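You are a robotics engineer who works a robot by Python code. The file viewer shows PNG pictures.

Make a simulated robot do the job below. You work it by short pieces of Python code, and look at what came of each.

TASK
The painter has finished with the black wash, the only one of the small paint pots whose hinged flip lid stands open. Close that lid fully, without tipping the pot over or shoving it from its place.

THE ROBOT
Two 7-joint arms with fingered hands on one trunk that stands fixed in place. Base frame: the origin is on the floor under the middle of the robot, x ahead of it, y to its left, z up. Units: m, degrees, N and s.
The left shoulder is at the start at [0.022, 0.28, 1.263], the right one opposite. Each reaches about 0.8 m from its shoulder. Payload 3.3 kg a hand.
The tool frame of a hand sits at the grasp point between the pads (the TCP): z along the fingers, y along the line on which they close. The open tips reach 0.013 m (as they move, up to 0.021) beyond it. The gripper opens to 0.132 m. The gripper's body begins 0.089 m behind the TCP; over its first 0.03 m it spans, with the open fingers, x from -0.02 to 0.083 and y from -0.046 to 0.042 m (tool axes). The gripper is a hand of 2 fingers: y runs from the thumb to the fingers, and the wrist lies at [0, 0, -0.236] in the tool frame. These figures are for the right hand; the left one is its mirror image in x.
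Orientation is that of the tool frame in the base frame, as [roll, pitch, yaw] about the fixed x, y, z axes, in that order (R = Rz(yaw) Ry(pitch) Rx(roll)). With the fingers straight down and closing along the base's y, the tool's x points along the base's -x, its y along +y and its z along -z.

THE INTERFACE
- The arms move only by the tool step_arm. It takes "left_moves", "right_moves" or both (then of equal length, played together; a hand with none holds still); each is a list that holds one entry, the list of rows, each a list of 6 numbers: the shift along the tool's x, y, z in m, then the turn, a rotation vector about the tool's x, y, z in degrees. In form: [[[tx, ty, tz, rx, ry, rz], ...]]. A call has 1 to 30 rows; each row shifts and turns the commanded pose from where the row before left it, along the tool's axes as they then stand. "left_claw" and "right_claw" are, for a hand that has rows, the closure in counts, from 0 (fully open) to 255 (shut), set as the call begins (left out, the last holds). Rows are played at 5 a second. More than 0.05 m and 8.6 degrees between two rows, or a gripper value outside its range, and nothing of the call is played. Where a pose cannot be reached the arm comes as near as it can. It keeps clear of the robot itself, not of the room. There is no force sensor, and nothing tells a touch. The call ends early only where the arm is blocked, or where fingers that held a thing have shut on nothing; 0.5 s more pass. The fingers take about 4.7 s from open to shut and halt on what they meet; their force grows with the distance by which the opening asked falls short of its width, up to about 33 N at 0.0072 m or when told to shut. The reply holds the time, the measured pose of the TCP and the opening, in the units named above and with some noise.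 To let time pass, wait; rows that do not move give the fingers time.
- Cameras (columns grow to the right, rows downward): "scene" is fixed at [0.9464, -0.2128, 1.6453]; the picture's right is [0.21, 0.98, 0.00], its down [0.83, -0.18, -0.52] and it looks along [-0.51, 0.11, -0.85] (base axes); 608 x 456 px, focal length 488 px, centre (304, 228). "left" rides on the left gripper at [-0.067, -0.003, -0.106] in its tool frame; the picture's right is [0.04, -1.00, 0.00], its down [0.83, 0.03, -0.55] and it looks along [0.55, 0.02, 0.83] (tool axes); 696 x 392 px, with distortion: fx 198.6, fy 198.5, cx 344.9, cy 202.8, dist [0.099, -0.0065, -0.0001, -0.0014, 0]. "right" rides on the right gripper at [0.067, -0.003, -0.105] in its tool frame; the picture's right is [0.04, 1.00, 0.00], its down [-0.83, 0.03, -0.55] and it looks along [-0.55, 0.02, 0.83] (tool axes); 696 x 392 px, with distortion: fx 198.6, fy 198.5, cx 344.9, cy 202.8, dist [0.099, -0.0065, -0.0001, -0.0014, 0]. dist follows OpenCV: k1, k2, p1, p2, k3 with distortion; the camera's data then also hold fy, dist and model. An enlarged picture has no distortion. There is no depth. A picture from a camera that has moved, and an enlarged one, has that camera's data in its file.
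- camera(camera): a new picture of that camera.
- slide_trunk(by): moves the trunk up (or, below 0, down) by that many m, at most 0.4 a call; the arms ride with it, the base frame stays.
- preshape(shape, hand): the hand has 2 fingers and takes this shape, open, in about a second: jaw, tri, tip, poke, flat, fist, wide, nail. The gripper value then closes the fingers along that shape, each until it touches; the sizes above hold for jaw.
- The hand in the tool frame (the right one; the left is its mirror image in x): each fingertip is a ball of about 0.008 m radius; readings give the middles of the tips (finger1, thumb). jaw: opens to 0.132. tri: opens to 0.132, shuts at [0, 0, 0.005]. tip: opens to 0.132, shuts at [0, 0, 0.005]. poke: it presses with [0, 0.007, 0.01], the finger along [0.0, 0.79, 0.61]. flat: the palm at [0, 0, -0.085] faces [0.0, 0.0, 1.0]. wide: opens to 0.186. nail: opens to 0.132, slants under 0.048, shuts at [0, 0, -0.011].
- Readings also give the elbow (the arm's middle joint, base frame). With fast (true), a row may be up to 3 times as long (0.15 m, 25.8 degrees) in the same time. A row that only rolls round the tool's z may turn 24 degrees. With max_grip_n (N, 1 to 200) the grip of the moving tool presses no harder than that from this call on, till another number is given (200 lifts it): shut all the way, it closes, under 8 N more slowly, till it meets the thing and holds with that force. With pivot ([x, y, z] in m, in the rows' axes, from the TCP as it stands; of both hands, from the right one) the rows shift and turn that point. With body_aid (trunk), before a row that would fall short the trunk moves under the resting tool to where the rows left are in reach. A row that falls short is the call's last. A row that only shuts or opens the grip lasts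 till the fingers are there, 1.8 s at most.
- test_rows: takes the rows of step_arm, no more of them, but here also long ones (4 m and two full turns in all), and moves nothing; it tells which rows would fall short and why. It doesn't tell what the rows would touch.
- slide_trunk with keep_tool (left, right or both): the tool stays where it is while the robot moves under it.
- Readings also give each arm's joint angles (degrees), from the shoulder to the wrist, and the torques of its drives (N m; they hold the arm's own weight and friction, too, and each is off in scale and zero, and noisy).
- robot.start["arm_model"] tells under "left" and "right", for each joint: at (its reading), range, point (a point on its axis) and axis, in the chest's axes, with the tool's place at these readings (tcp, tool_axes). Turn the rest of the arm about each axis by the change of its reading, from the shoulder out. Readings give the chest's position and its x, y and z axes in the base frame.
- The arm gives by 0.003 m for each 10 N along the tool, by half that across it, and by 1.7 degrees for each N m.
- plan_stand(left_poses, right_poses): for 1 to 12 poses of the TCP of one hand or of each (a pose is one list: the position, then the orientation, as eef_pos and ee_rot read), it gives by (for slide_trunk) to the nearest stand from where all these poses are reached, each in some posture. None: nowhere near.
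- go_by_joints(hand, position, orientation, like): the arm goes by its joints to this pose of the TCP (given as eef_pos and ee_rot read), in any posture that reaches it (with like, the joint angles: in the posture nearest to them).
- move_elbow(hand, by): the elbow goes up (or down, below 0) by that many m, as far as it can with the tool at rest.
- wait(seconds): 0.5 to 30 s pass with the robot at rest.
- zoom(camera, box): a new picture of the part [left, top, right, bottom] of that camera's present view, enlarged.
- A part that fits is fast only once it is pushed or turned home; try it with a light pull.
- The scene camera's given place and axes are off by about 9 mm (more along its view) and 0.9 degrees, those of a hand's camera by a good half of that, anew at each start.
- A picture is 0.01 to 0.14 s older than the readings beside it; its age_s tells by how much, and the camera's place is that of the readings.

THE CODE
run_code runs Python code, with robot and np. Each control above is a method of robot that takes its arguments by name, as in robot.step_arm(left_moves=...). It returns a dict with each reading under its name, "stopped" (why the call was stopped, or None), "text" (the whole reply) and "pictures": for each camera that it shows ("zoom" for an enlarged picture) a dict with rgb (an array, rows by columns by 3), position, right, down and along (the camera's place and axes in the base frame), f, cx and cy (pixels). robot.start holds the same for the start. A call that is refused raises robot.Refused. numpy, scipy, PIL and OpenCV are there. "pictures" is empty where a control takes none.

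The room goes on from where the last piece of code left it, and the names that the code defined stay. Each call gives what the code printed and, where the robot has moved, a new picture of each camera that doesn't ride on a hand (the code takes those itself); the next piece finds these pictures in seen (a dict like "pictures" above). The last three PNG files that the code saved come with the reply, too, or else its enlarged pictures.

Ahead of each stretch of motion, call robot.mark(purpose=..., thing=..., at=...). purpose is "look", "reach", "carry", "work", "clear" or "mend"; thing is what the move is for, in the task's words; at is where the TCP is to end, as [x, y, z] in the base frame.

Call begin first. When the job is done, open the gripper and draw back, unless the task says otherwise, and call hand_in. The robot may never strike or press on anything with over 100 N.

Request:
begin()

```text
The code runs in /workdir/runs/start0.
clock: 0.0
left_eef_pos: [0.5565, 0.279, 1.0094]
left_ee_rot: [179.9, -0.2, -179.9]
left_opening: 0.1318
left_shape: jaw
left_fingertips: [[0.0002, 0.0746, 0.0059], [0.0007, -0.075, 0.0047]]
left_joint angles: [64.8, 0.7, -5.2, 50.8, 11.7, -115.1, 81.1]
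left_joint torques: [17.84, -2.15, -0.36, 2.68, 0.02, 0.02, 0.36]
left_elbow: [0.2979, 0.2809, 1.1619]
right_eef_pos: [0.3311, -0.406, 1.0593]
right_ee_rot: [179.9, -0.2, -180.0]
right_opening: 0.1316
right_shape: jaw
right_fingertips: [[-0.0003, 0.074, 0.0042], [-0.0003, -0.074, 0.0054]]
right_joint angles: [-25.8, 135.3, 19.9, 117.5, -57.3, 27.8, 54.6]
right_joint torques: [8.4, 6.86, 3.56, -2.38, -0.02, -0.05, 0.16]
right_elbow: [0.1435, -0.4788, 1.4406]
trunk travel left (down, up): [-0.544, 0.217]
chest position: [0.0073, -0.0014, 1.2618]
chest axes: [[0.9999, -0.0002, -0.0155], [0.0002, 1.0, 0.001], [0.0155, -0.001, 0.9999]]
at 0 s; pictures: scene
```

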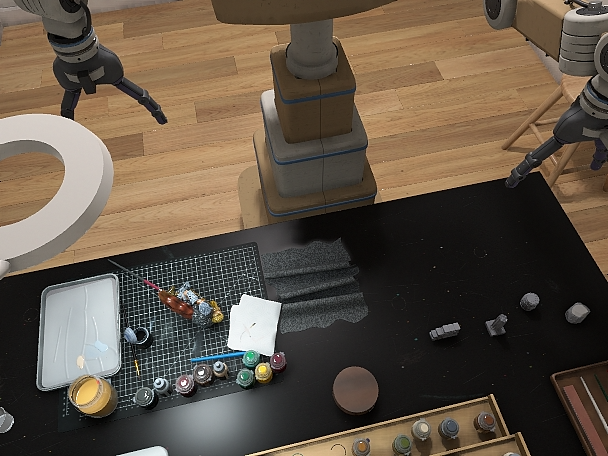

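```python
r=robot.zoom(camera="scene",box=[100,300,180,360])
p=r['pictures']['zoom']; print({k:v for k,v in p.items() if k!='rgb'}, p['rgb'].shape)
z0=p
r=robot.zoom(camera="scene",box=[20,230,320,455])
z1=r['pictures']['zoom']
print(robot.start.keys()); print(robot.start['arm_model'])
print({k:v for k,v in robot.start['pictures']['scene'].items() if k!='rgb'})
```

```text
{'position': array([ 0.9464, -0.2128,  1.6453]), 'right': array([0.2133, 0.977 , 0.    ]), 'down': array([ 0.8325, -0.1818, -0.5233]), 'along': array([-0.5112,  0.1116, -0.8522]), 'f': 3710.8, 'cx': 1550.4, 'cy': -547.2, 'age_s': 0.108} (456, 608, 3)
dict_keys(['stopped', 'text', 'clock', 'left_eef_pos', 'left_ee_rot', 'left_opening', 'left_shape', 'left_fingertips', 'left_joint angles', 'left_joint torques', 'left_elbow', 'right_eef_pos', 'right_ee_rot', 'right_opening', 'right_shape', 'right_fingertips', 'right_joint angles', 'right_joint torques', 'right_elbow', 'trunk travel left (down, up)', 'chest position', 'chest axes', 'pictures', 'arm_model'])
{'left': {'at': [64.83, 0.65, -5.25, 50.77, 11.7, -115.14, 81.09], 'range': [[-66.0, 170.0], [-23.0, 147.0], [-147.0, 147.0], [2.0, 144.0], [-84.0, 84.0], [-115.0, 115.0], [-172.0, 172.0]], 'point': [[0.015, 0.2154, 0.0007], [0.015, 0.2815, 0.0006], [0.0942, 0.2824, -0.0362], [0.2909, 0.2821, -0.0966], [0.4814, 0.2714, -0.0364], [0.5441, 0.2814, -0.0052], [0.5451, 0.2814, -0.0602]], 'axis': [[0.0, -1.0, 0.001], [0.4218, 0.0009, 0.9067], [-0.9067, -0.0109, 0.4217], [-0.0283, -0.9958, -0.0867], [-0.436, -0.0658, 0.8975], [0.1547, -0.988, 0.0028], [-0.0182, 0.0, 0.9998]], 'slides': [False, False, False, False, False, False, False], 'tcp': [0.5484, 0.2814, -0.2415], 'tool_axes': [[-0.9998, 0.0001, -0.0182], [0.0001, 1.0, 0.0], [0.0182, 0.0, -0.9998]]}, 'right':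 {'at': [-25.85, 135.26, 19.92, 117.5, -57.34, 27.84, 54.58], 'range': [[-66.0, 170.0], [-23.0, 147.0], [-147.0, 147.0], [2.0, 144.0], [-84.0, 84.0], [-115.0, 115.0], [-172.0, 172.0]], 'point': [[0.015, -0.2129, 0.0011], [0.015, -0.279, 0.0012], [0.0418, -0.3404, 0.0572], [0.1313, -0.4769, 0.1825], [0.2905, -0.3846, 0.104], [0.3186, -0.4039, 0.042], [0.3196, -0.4039, -0.013]], 'axis': [[0.0, -1.0, 0.001], [-0.9017, 0.0004, 0.4324], [0.3071, -0.7033, 0.6411], [-0.0211, 0.6685, 0.7434], [0.7117, -0.5122, 0.4807], [0.5798, 0.8147, 0.0098], [0.0184, -0.0011, -0.9998]], 'slides': [False, False, False, False, False, False, False], 'tcp': [0.3229, -0.4041, -0.1943], 'tool_axes': [[-0.9998, 0.0003, -0.0184], [0.0003, 1.0, -0.0011], [0.0184, -0.0011, -0.9998]]}}
{'position': array([ 0.9464, -0.2128,  1.6453]), 'right': array([0.2133, 0.977 , 0.    ]), 'down': array([ 0.8325, -0.1818, -0.5233]), 'along': array([-0.5112,  0.1116, -0.8522]), 'f': 488.3, 'cx': 304.0, 'cy': 228.0, 'age_s': 0.108}
at 0 s; pictures: 002_zoom.png, 003_zoom.png
```

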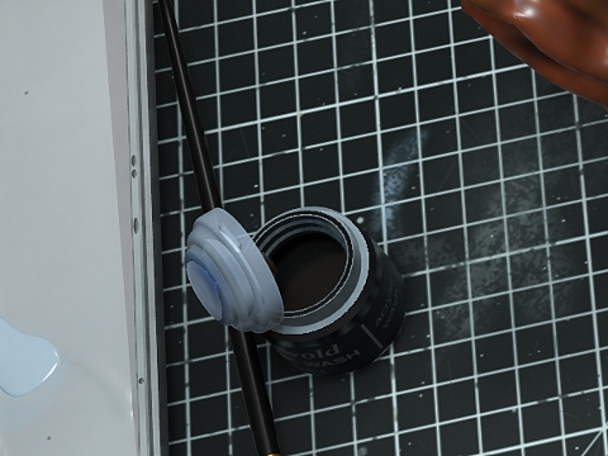

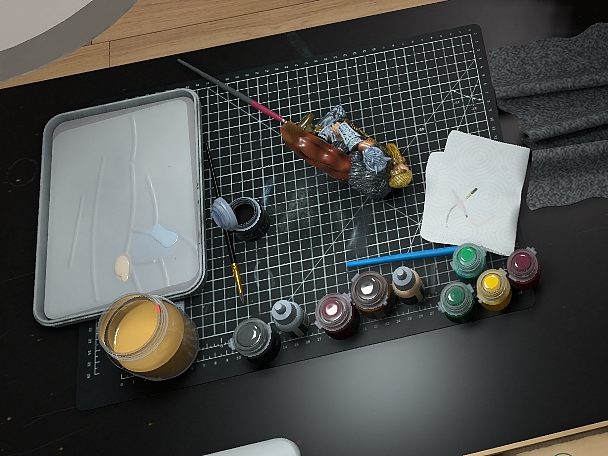

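```python
from PIL import Image
import cv2
def save(p,name,s=1):
    im=Image.fromarray(p['rgb'] if isinstance(p,dict) else p)
    if s!=1: im=im.resize((int(im.width*s),int(im.height*s)),Image.LANCZOS)
    im.save(name)
def meta(p): return {k:v for k,v in p.items() if k!='rgb'}
R0=robot.camera(camera="right")['pictures']['right']; print(meta(R0)); save(R0,'r0.png',2)
L0=robot.camera(camera="left")['pictures']['left']; print(meta(L0)); save(L0,'l0.png',2)
S0=robot.camera(camera="scene")['pictures']['scene']; save(S0,'s0.png',2)
```

```text
{'position': array([ 0.2648, -0.4096,  1.1646]), 'right': array([-3.870e-02,  9.993e-01, -7.000e-04]), 'down': array([0.8338, 0.0327, 0.5511]), 'along': array([ 0.5506,  0.0208, -0.8344]), 'f': 198.6, 'cx': 344.9, 'cy': 202.8, 'fy': 198.5, 'dist': array([ 0.099 , -0.0065, -0.0001, -0.0014,  0.    ]), 'model': 'radial', 'age_s': 0.142}
{'position': array([0.6233, 0.2774, 1.1142]), 'right': array([-0.0409, -0.9992, -0.0026]), 'down': array([-0.8317,  0.0326,  0.5543]), 'along': array([-0.5537,  0.0249, -0.8323]), 'f': 198.6, 'cx': 344.9, 'cy': 202.8, 'fy': 198.5, 'dist': array([ 0.099 , -0.0065, -0.0001, -0.0014,  0.    ]), 'model': 'radial', 'age_s': 0.13}
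at 0 s; pictures: r0.png, l0.png, s0.png
```

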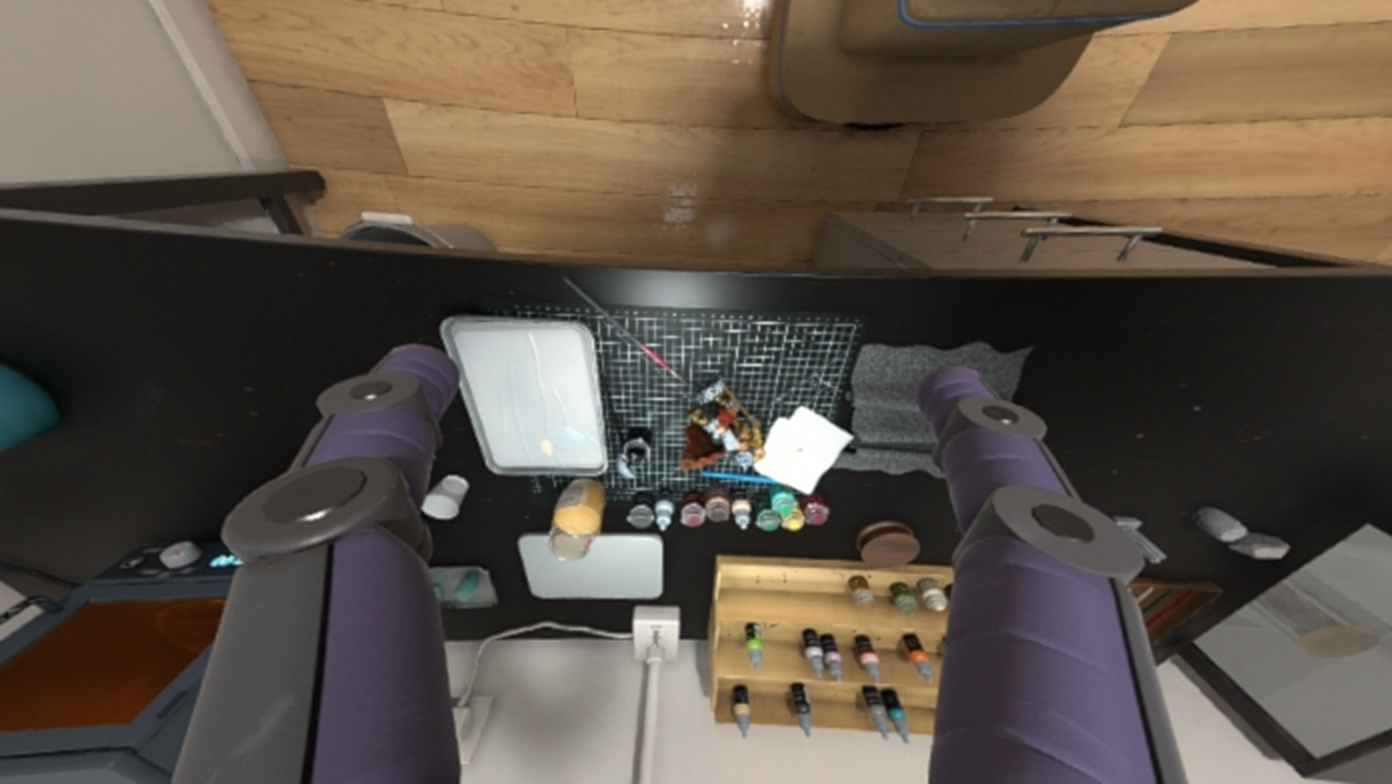

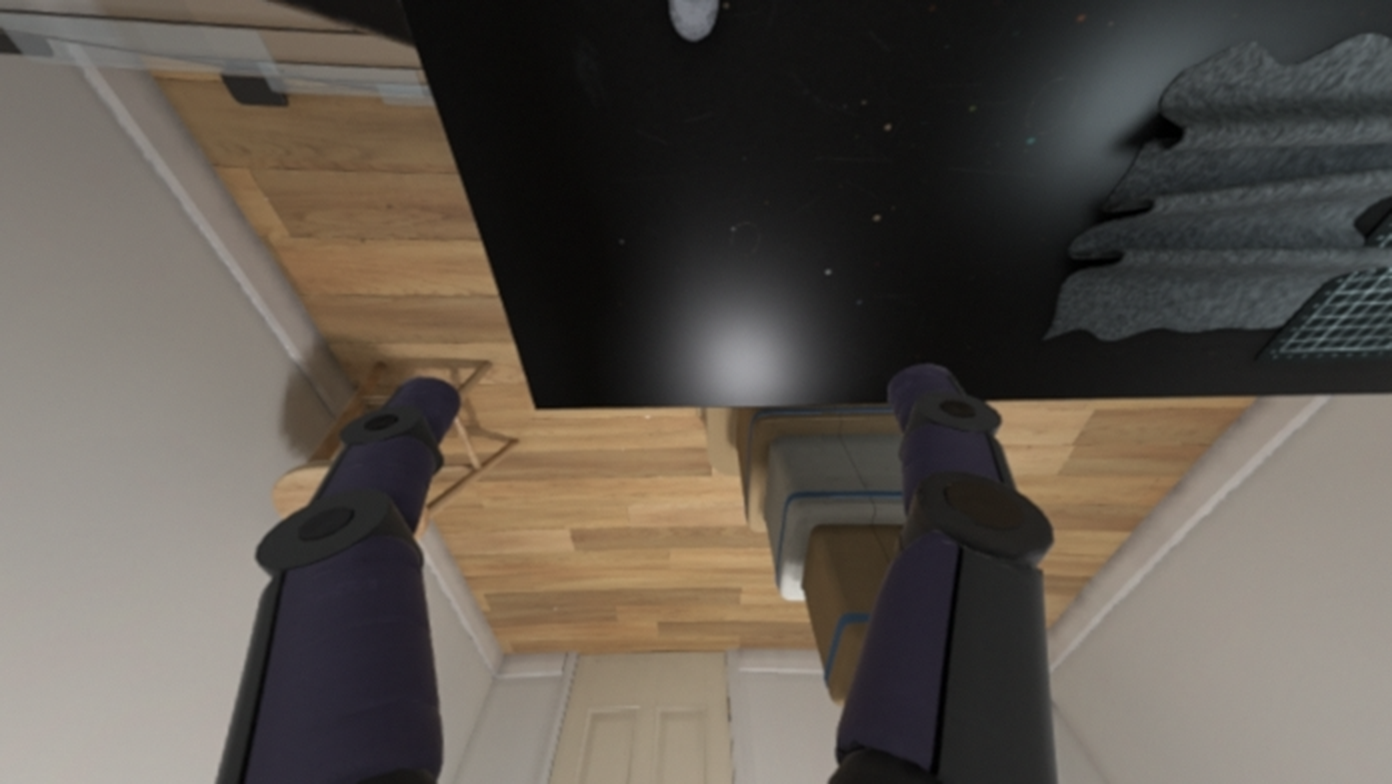

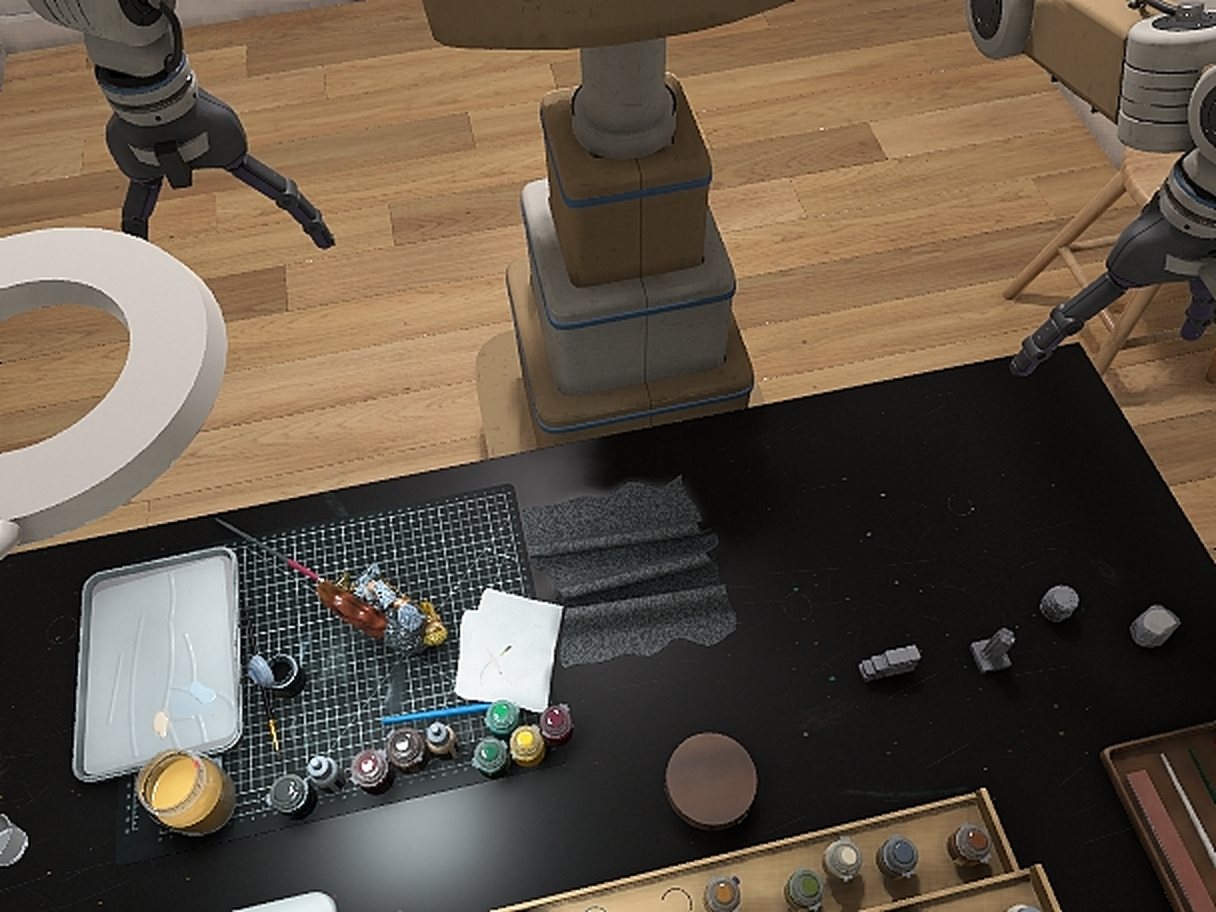

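```python
zr0=robot.zoom(camera="right",box=[285,200,365,245])['pictures']['zoom']; print(meta(zr0), zr0['rgb'].shape); save(zr0,'a.png',2)
zr1=robot.zoom(camera="right",box=[210,140,450,275])['pictures']['zoom']; print(meta(zr1)); save(zr1,'b.png',2)
zs=robot.zoom(camera="scene",box=[0,90,260,285])['pictures']['zoom']; save(zs,'c.png',2)
```

```text
{'position': array([ 0.2648, -0.4096,  1.1646]), 'right': array([-3.870e-02,  9.993e-01, -7.000e-04]), 'down': array([0.8338, 0.0327, 0.5511]), 'along': array([ 0.5506,  0.0208, -0.8344]), 'f': 1727.2, 'cx': 518.6, 'cy': 23.9, 'age_s': 0.142} (390, 696, 3)
{'position': array([ 0.2648, -0.4096,  1.1646]), 'right': array([-3.870e-02,  9.993e-01, -7.000e-04]), 'down': array([0.8338, 0.0327, 0.5511]), 'along': array([ 0.5506,  0.0208, -0.8344]), 'f': 579.7, 'cx': 386.8, 'cy': 181.3, 'age_s': 0.142}
at 0 s; pictures: a.png, b.png, c.png
```

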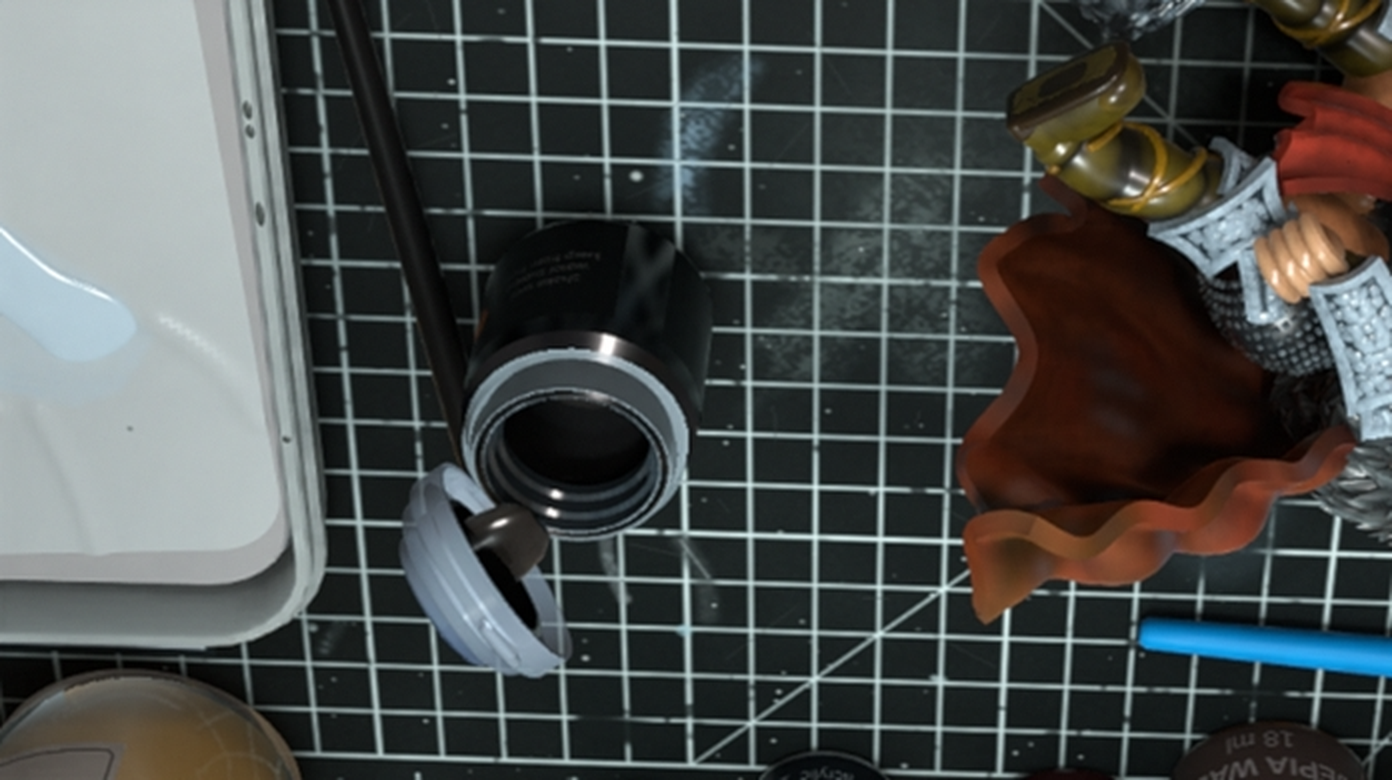

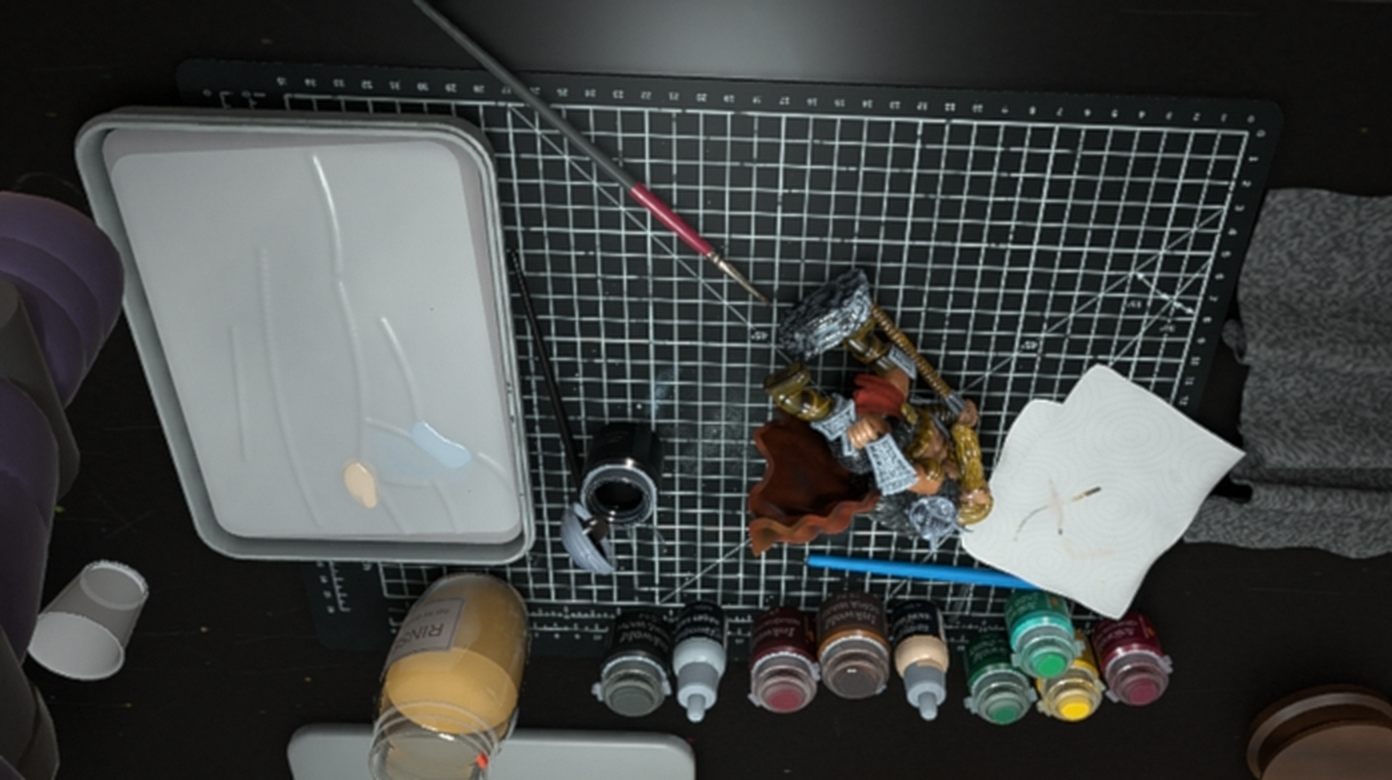

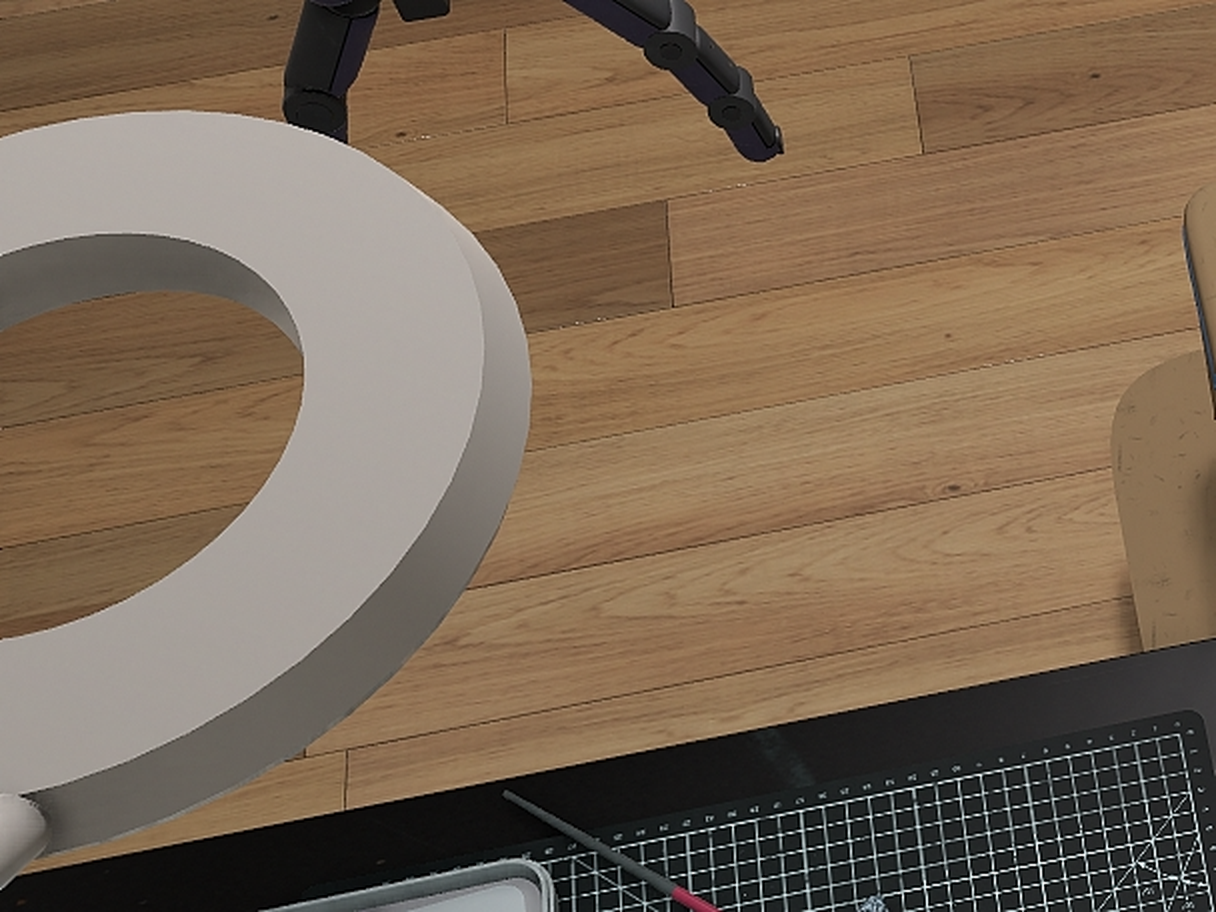

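```python
from scipy.spatial.transform import Rotation as Rot
from scipy.optimize import least_squares
np.set_printoptions(precision=4,suppress=True,linewidth=150)
def ray(p,u,v):
    if 'dist' in p:
        K=np.array([[p['f'],0,p['cx']],[0,p['fy'],p['cy']],[0,0,1]])
        x,y=cv2.undistortPoints(np.array([[[u,v]]],float),K,np.array(p['dist'])).ravel()
    else: x,y=(u-p['cx'])/p['f'],(v-p['cy'])/p['f']
    d=x*np.array(p['right'])+y*np.array(p['down'])+np.array(p['along'])
    return np.array(p['position']),d/np.linalg.norm(d)
def onz(p,u,v,z):
    o,d=ray(p,u,v); return o+d*(z-o[2])/d[2]
def tri(*obs):
    A=np.zeros((3,3));b=np.zeros(3);rs=[ray(*o) for o in obs]
    for o,d in rs:
        M=np.eye(3)-np.outer(d,d);A+=M;b+=M@o
    X=np.linalg.solve(A,b)
    return X,[round(float(np.linalg.norm(np.cross(X-o,d))),4) for o,d in rs]
def proj(p,X):
    X=np.atleast_2d(X)-np.array(p['position'])
    c=np.stack([X@p['right'],X@p['down'],X@p['along']],1)
    if 'dist' in p:
        K=np.array([[p['f'],0,p['cx']],[0,p['fy'],p['cy']],[0,0,1]])
        return cv2.projectPoints(c,np.zeros(3),np.zeros(3),K,np.array(p['dist']))[0].reshape(-1,2)
    return np.stack([p['cx']+p['f']*c[:,0]/c[:,2],p['cy']+p['f']*c[:,1]/c[:,2]],1)
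print('mouth',tri((z0,301,264),(zr0,573/2,461/2)))
print('white dot',tri((z0,360,221),(zr0,636/2,176/2)))
print('blue end',tri((z1,347,265),(zr1,808/2,561/2)))
print('grid corner',tri((z1,471,35),(zr1,1247/2,132/2)))
print('paper',tri((z1,529,148),(zr1,1246/2,454/2)))
print('finger', proj(S0,[0.3311,-0.406+0.074,1.0593-0.0045]), proj(zs,[0.3311,-0.406+0.074,1.0593-0.0045])*2, proj(S0,[0.5565,0.279-0.075,1.0094-0.0045]))
print(proj(R0,[[0.3311,-0.406+0.074,1.0593-0.0045],[0.3311,-0.406-0.074,1.0593-0.0045]])*2)
for z in [1.1,1.15,1.2,1.25,1.3,1.35]:
    print(z,[onz(zs,u/2,v/2,z) for u,v in [(180,111),(483,350),(30,790)]])
```

```text
mouth (array([ 0.5882, -0.4534,  0.7819]), [0.0107, 0.0107])
white dot (array([ 0.5647, -0.4479,  0.7444]), [0.0103, 0.0103])
blue end (array([ 0.6478, -0.3691,  0.7522]), [0.0095, 0.0095])
grid corner (array([ 0.4293, -0.2154,  0.74  ]), [0.0043, 0.0043])
paper (array([ 0.5738, -0.1818,  0.7558]), [0.0053, 0.0053])
finger [[153.6477 117.7963]] [[718.6574 130.0176]] [[503.8945 187.7527]]
[[926.4926 397.094 ]
 [453.4241 381.176 ]]
1.1 [array([ 0.3322, -0.4946,  1.1   ]), array([ 0.4553, -0.3981,  1.1   ]), array([ 0.5839, -0.5179,  1.1   ])]
1.15 [array([ 0.3885, -0.4688,  1.15  ]), array([ 0.5003, -0.3811,  1.15  ]), array([ 0.6172, -0.4899,  1.15  ])]
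1.2 [array([ 0.4448, -0.4429,  1.2   ]), array([ 0.5453, -0.3641,  1.2   ]), array([ 0.6504, -0.462 ,  1.2   ])]
1.25 [array([ 0.5011, -0.4171,  1.25  ]), array([ 0.5904, -0.3471,  1.25  ]), array([ 0.6836, -0.434 ,  1.25  ])]
1.3 [array([ 0.5574, -0.3913,  1.3   ]), array([ 0.6354, -0.3301,  1.3   ]), array([ 0.7169, -0.406 ,  1.3   ])]
1.35 [array([ 0.6138, -0.3654,  1.35  ]), array([ 0.6804, -0.3131,  1.35  ]), array([ 0.7501, -0.378 ,  1.35  ])]
at 0 s; pictures: none, as the robot has not moved
```

```python
zf1=robot.zoom(camera="scene",box=[120,80,200,140])['pictures']['zoom']
zf2=robot.zoom(camera="scene",box=[480,145,560,205])['pictures']['zoom']
zf3=robot.zoom(camera="scene",box=[528,125,608,185])['pictures']['zoom']
save(np.hstack([zf1['rgb'],zf2['rgb'],zf3['rgb']]),'a.png')
zg1=robot.zoom(camera="right",box=[150,155,266,220])['pictures']['zoom']
zg2=robot.zoom(camera="right",box=[430,165,546,230])['pictures']['zoom']
save(np.hstack([zg1['rgb'],zg2['rgb']]),'b.png')
def rect(p,z,x0,x1,y0,y1,res):
    xs=np.arange(x0,x1,res);ys=np.arange(y0,y1,res)
    X,Y=np.meshgrid(xs,ys,indexing='ij')
    uv=proj(p,np.stack([X.ravel(),Y.ravel(),np.full(X.size,z)],1)).reshape(*X.shape,2).astype(np.float32)
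    return cv2.remap(p['rgb'],uv[...,0]-0.5,uv[...,1]-0.5,cv2.INTER_LINEAR)
save(np.vstack([rect(z1,0.745,0.40,0.70,-0.62,-0.18,0.0005),rect(zr1,0.745,0.40,0.70,-0.62,-0.18,0.0005)]),'c.png')
rd=robot.camera(camera="scene"); print(rd['text'])
```

```text
taken
at 0 s; pictures: a.png, b.png, c.png
```

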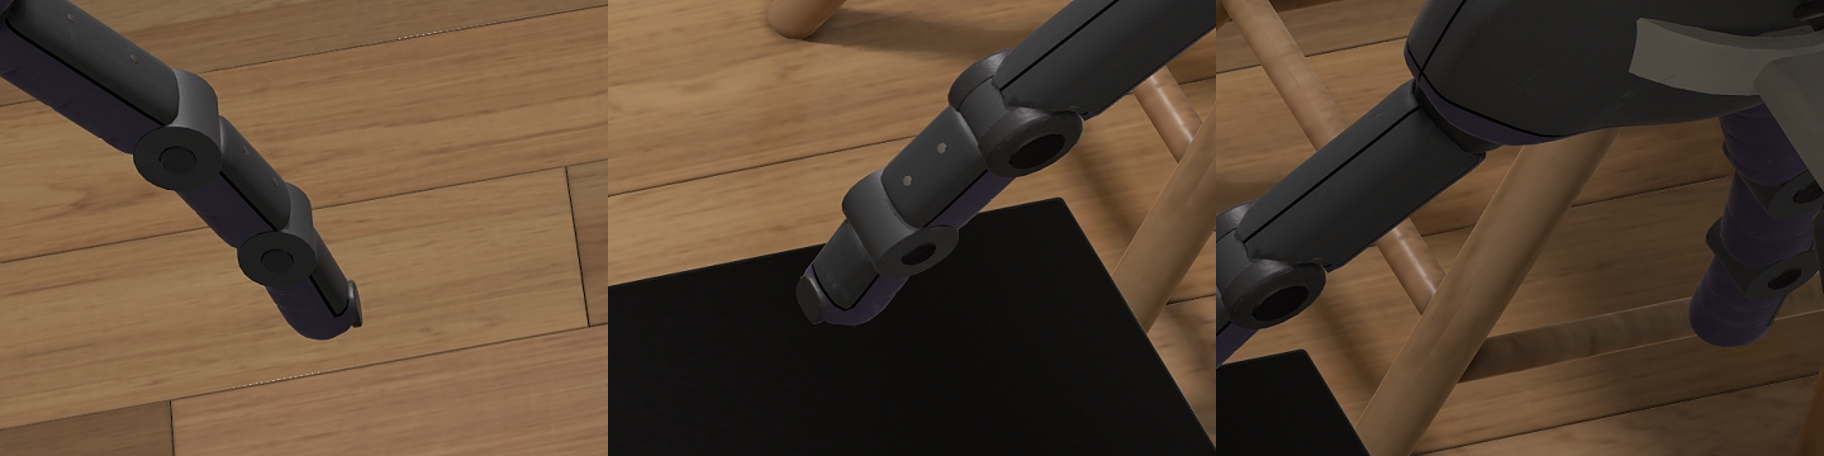

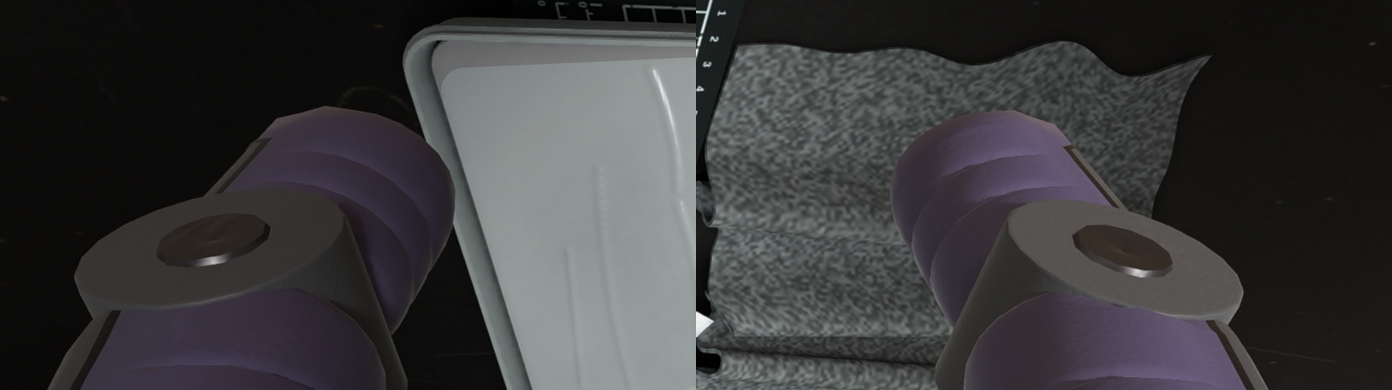

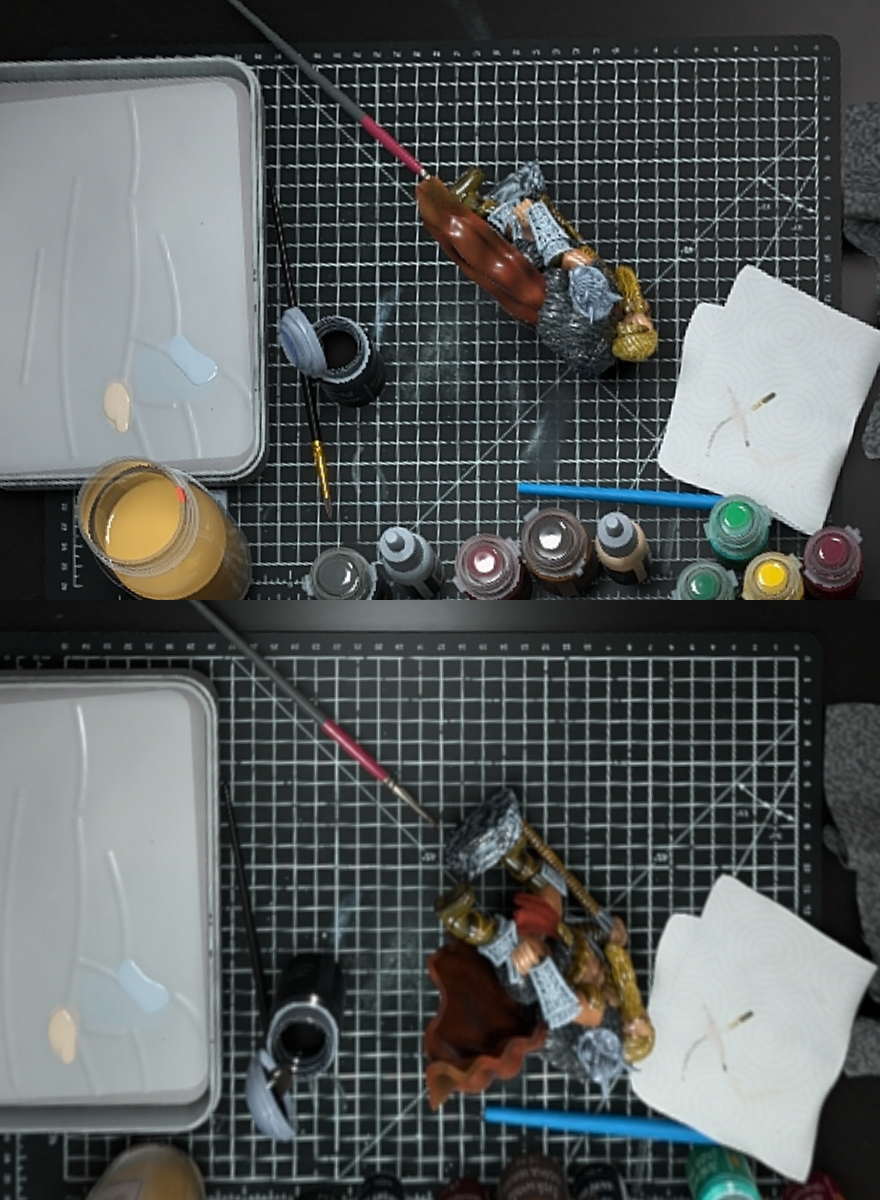

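```python
from scipy import ndimage as ndi
# pixel convention: continuous coords, pixel centres at +0.5
def gridfit(p,H,irange=(0,36),jrange=(0,26),its=3,thr=0.55,n=24):
    g=cv2.cvtColor(p['rgb'],cv2.COLOR_RGB2GRAY).astype(np.float32)
    t=np.arange(-n//2+2,n//2-1); s=1.6
    T=np.maximum(np.exp(-t[:,None]**2/2/s**2),np.exp(-t[None]**2/2/s**2)).astype(np.float32)
    for it in range(its):
        w=[7,4,3][min(it,2)]
        q=np.arange(-n//2+2-w,n//2-1+w)/n
        A=[];B=[]
        for i in range(*irange):
            for j in range(*jrange):
                I,J=np.meshgrid(i+q,j+q)
                uv=cv2.perspectiveTransform(np.stack([I,J],-1),H).astype(np.float32)-0.5
                if uv.min()<0 or uv[...,0].max()>g.shape[1]-1 or uv[...,1].max()>g.shape[0]-1: continue
                pa=cv2.remap(g,uv[...,0],uv[...,1],cv2.INTER_LINEAR)
                c=cv2.matchTemplate(pa,T,cv2.TM_CCOEFF_NORMED)
                k=np.unravel_index(c.argmax(),c.shape)
                if c[k]<thr or min(k)==0 or max(k)==2*w: continue
                dy=0.5*(c[k[0]-1,k[1]]-c[k[0]+1,k[1]])/(c[k[0]-1,k[1]]-2*c[k]+c[k[0]+1,k[1]])
                dx=0.5*(c[k[0],k[1]-1]-c[k[0],k[1]+1])/(c[k[0],k[1]-1]-2*c[k]+c[k[0],k[1]+1])
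                ij=np.array([[[i+(k[1]+dx-w)/n,j+(k[0]+dy-w)/n]]])
                A.append([i,j]);B.append(cv2.perspectiveTransform(ij,H).ravel())
        A=np.array(A,float);B=np.array(B)
        H,m=cv2.findHomography(A,B,cv2.RANSAC,1.2)
        m=m.ravel()>0
    A=A[m];B=B[m]
    e=cv2.perspectiveTransform(A[None],H)[0]-B
    print(len(A),'rms',e.std())
    return A,B,H
def r2w(u,v): return [0.40+v*0.0005,-0.62+u*0.0005,0.745]
# right cam
ij=np.array([[0,0],[35,0],[35,25],[0,25]],float)
Hr=cv2.findHomography(ij,proj(zr1,[r2w(798,57),r2w(66,56),r2w(66,579),r2w(795,581)]))[0]
Ar,Br,Hr=gridfit(zr1,Hr,thr=0.7)
zs2=robot.zoom(camera="scene",box=[60,235,290,407])['pictures']['zoom']
ij=np.array([[0,0],[27,0],[27,20],[0,20]],float)
Hs=cv2.findHomography(ij,proj(zs2,[r2w(817,58),r2w(277,66),r2w(279,462),r2w(815,453)]))[0]
As,Bs,Hs=gridfit(zs2,Hs,thr=0.7)
def dots(p,B,s=2,col=(255,0,0),im=None,r=2):
    if im is None: im=cv2.resize(p['rgb'],None,fx=s,fy=s,interpolation=cv2.INTER_CUBIC)
    for b in B: cv2.circle(im,(int(round((b[0]*s-0.5)*16)),int(round((b[1]*s-0.5)*16))),int(r*16),col,-1,cv2.LINE_AA,4)
    return im
save(dots(zr1,Br),'a.png');save(dots(zs2,Bs),'b.png')
def togrid(p,H,pp,u,v):
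    o,d=ray(pp,u,v); return cv2.perspectiveTransform(proj(p,o+d)[None],np.linalg.inv(H)).ravel()
print(togrid(zs2,Hs,z0,360,221),togrid(zr1,Hr,zr0,318,88))
```

```text
432 rms 0.10562012982681122
400 rms 0.06405822385541562
[22.5964 13.299 ] [22.5941 13.236 ]
at 0 s; pictures: a.png, b.png
```

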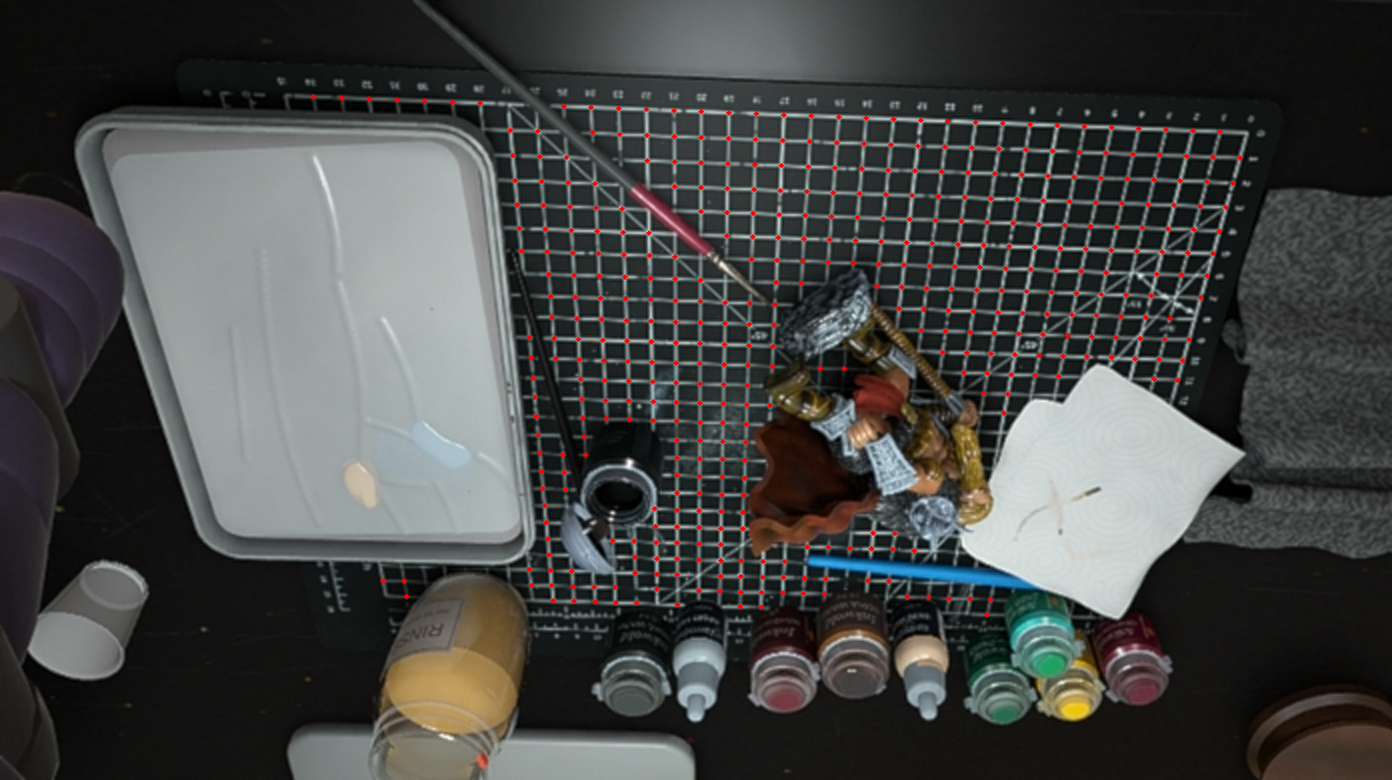

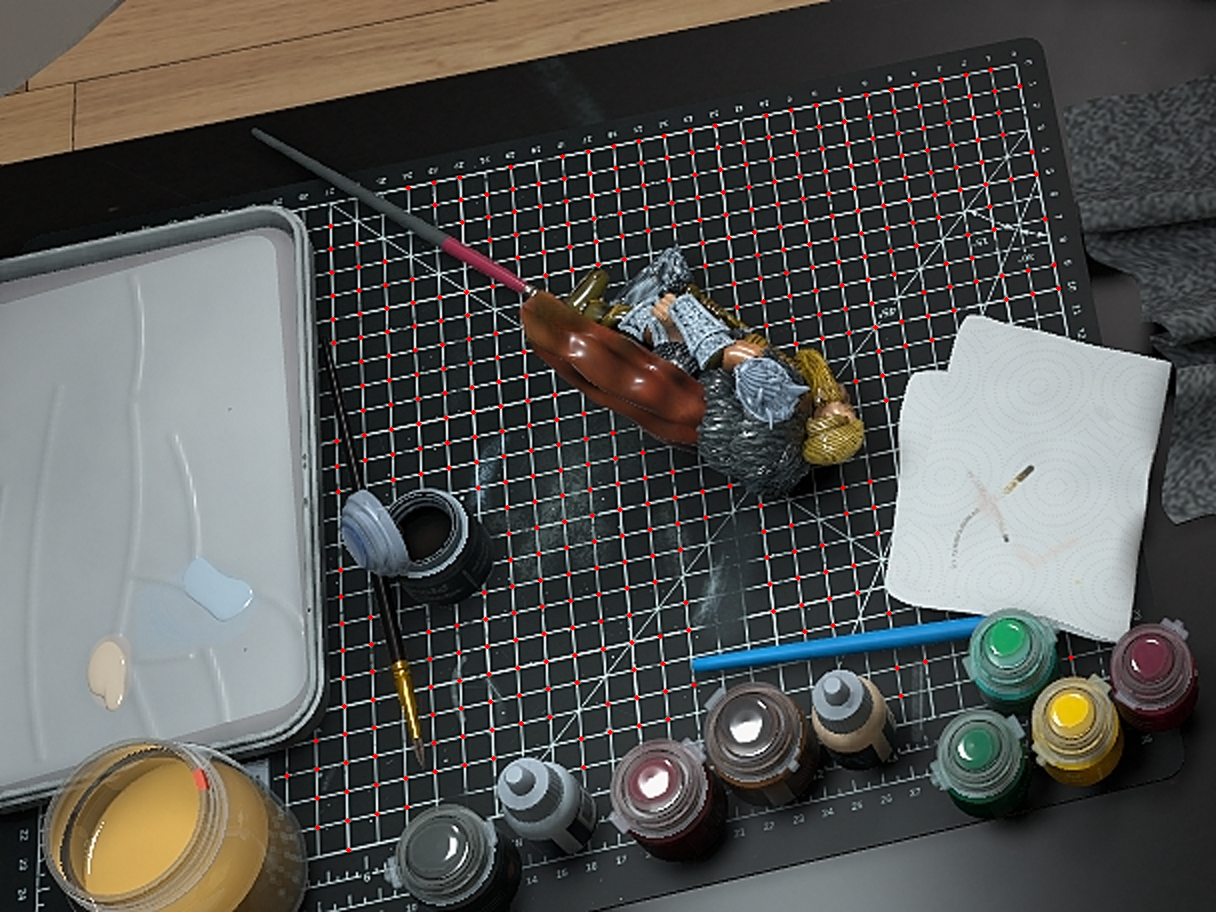

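```python
def corr(p,e):
    q=dict(p); M=np.stack([p['right'],p['down'],p['along']],1)
    U,_,Vt=np.linalg.svd(M);M=U@Vt
    q['position']=np.array(p['position'])+M@e[:3]
    M2=M@Rot.from_rotvec(np.radians(e[3:6])).as_matrix()
    q['right'],q['down'],q['along']=M2.T
    return q
def G(A,m):
    c,s=np.cos(np.radians(m[3])),np.sin(np.radians(m[3]))
    a=A[:,1]*m[4];b=-A[:,0]*m[4]
    return np.stack([m[0]+c*a-s*b,m[1]+s*a+c*b,np.full(len(A),m[2])],1)
st=robot.start
def pose(r,h='right'): return np.array(r[h+'_eef_pos']),Rot.from_euler('xyz',r[h+'_ee_rot'],degrees=True).as_matrix()
pr,Rr=pose(st);pl,Rl=pose(st,'left')
tipsR=pr+np.array([[0,0.0742,0.0048],[0,-0.0745,0.005]])@Rr.T; tipsL=pl+np.array([[0,0.0742,0.0052],[0,-0.0748,0.005]])@Rl.T
o1=[(330,107),(390,117),(430,148),(454,190)];o2=[(1000-696,111),(950-696,119),(910-696,145),(892-696,185)]
def raydist(p,uv,X):
    o,d=ray(p,*uv);return np.linalg.norm(np.cross(X-o,d))
def res(x,show=False):
    es,er,m=x[:6],x[6:12],x[12:17]
    r=[((proj(corr(zs2,es),G(As,m))-Bs)/0.3).ravel(),((proj(corr(zr1,er),G(Ar,m))-Br)/0.3).ravel()]
    t=np.concatenate([(proj(corr(zf1,es),tipsR[0])-[322,305]).ravel(),(proj(corr(zf2,es),tipsL[1])-[242,290]).ravel(),(proj(corr(zf3,es),tipsL[0])-[514,308]).ravel()])
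    b=np.array([raydist(corr(zg1,er),u,tipsR[1])-0.008 for u in o1]+[raydist(corr(zg2,er),u,tipsR[0])-0.008 for u in o2])
    if show: print(r[0].std()*.3,r[1].std()*.3,t,b)
    return np.concatenate(r+[t/5,b/0.001,es/np.array([.007,.007,.015,.7,.7,.7]),er/np.array([.004,.004,.009,.4,.4,.4]),[(m[4]-0.01)/0.0003]])
s=least_squares(res,np.r_[np.zeros(12),0.429,-0.22,0.75,0,0.01],x_scale='jac')
print(s.x[:6],s.x[6:12],s.x[12:16],s.x[16]);res(s.x,True)
print(np.sqrt(np.diag(np.linalg.inv(s.jac.T@s.jac))))
es,er,mat=s.x[:6],s.x[6:12],s.x[12:17]
print('mouth',tri((corr(z0,es),301,264),(corr(zr0,er),573/2,461/2)))
```

```text
[-0.0036  0.0073 -0.0046  0.3459 -0.7676  0.97  ] [ 0.001   0.0006  0.0118 -0.0457 -0.1606  0.0057] [ 0.4294 -0.2301  0.7539 -0.1352] 0.009989828284700877
0.06428102149074691 0.10749937070527131 [-0.945  -0.7382 -0.7196 -0.9946  0.6823  2.8552] [ 0.0005  0.0001 -0.0003  0.0001 -0.0002 -0.0003  0.      0.0001]
[0.0014 0.0007 0.0011 0.0265 0.0625 0.0898 0.0006 0.0005 0.0007 0.0189 0.0616 0.0894 0.0005 0.0005 0.0009 0.1064 0.    ]
mouth (array([ 0.5847, -0.4616,  0.7888]), [0.0003, 0.0003])
at 0 s; pictures: none, as the robot has not moved
```

```python
zA=corr(robot.zoom(camera="scene",box=[116,318,160,351])['pictures']['zoom'],es)
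zB=corr(robot.zoom(camera="right",box=[292,211,345,241])['pictures']['zoom'],er)
zC=corr(robot.zoom(camera="right",box=[308,236,376,274])['pictures']['zoom'],er)
print(zA['f'],zB['f'],zC['f'])
def bright(p,g=0.7): return (255*(p['rgb']/255.)**g).astype(np.uint8)
save(bright(zA),'a.png',2);save(bright(zB),'b.png',2);save(bright(zC),'c.png',2)
```

```text
6746.9 2582.0 2044.7
at 0 s; pictures: a.png, b.png, c.png
```

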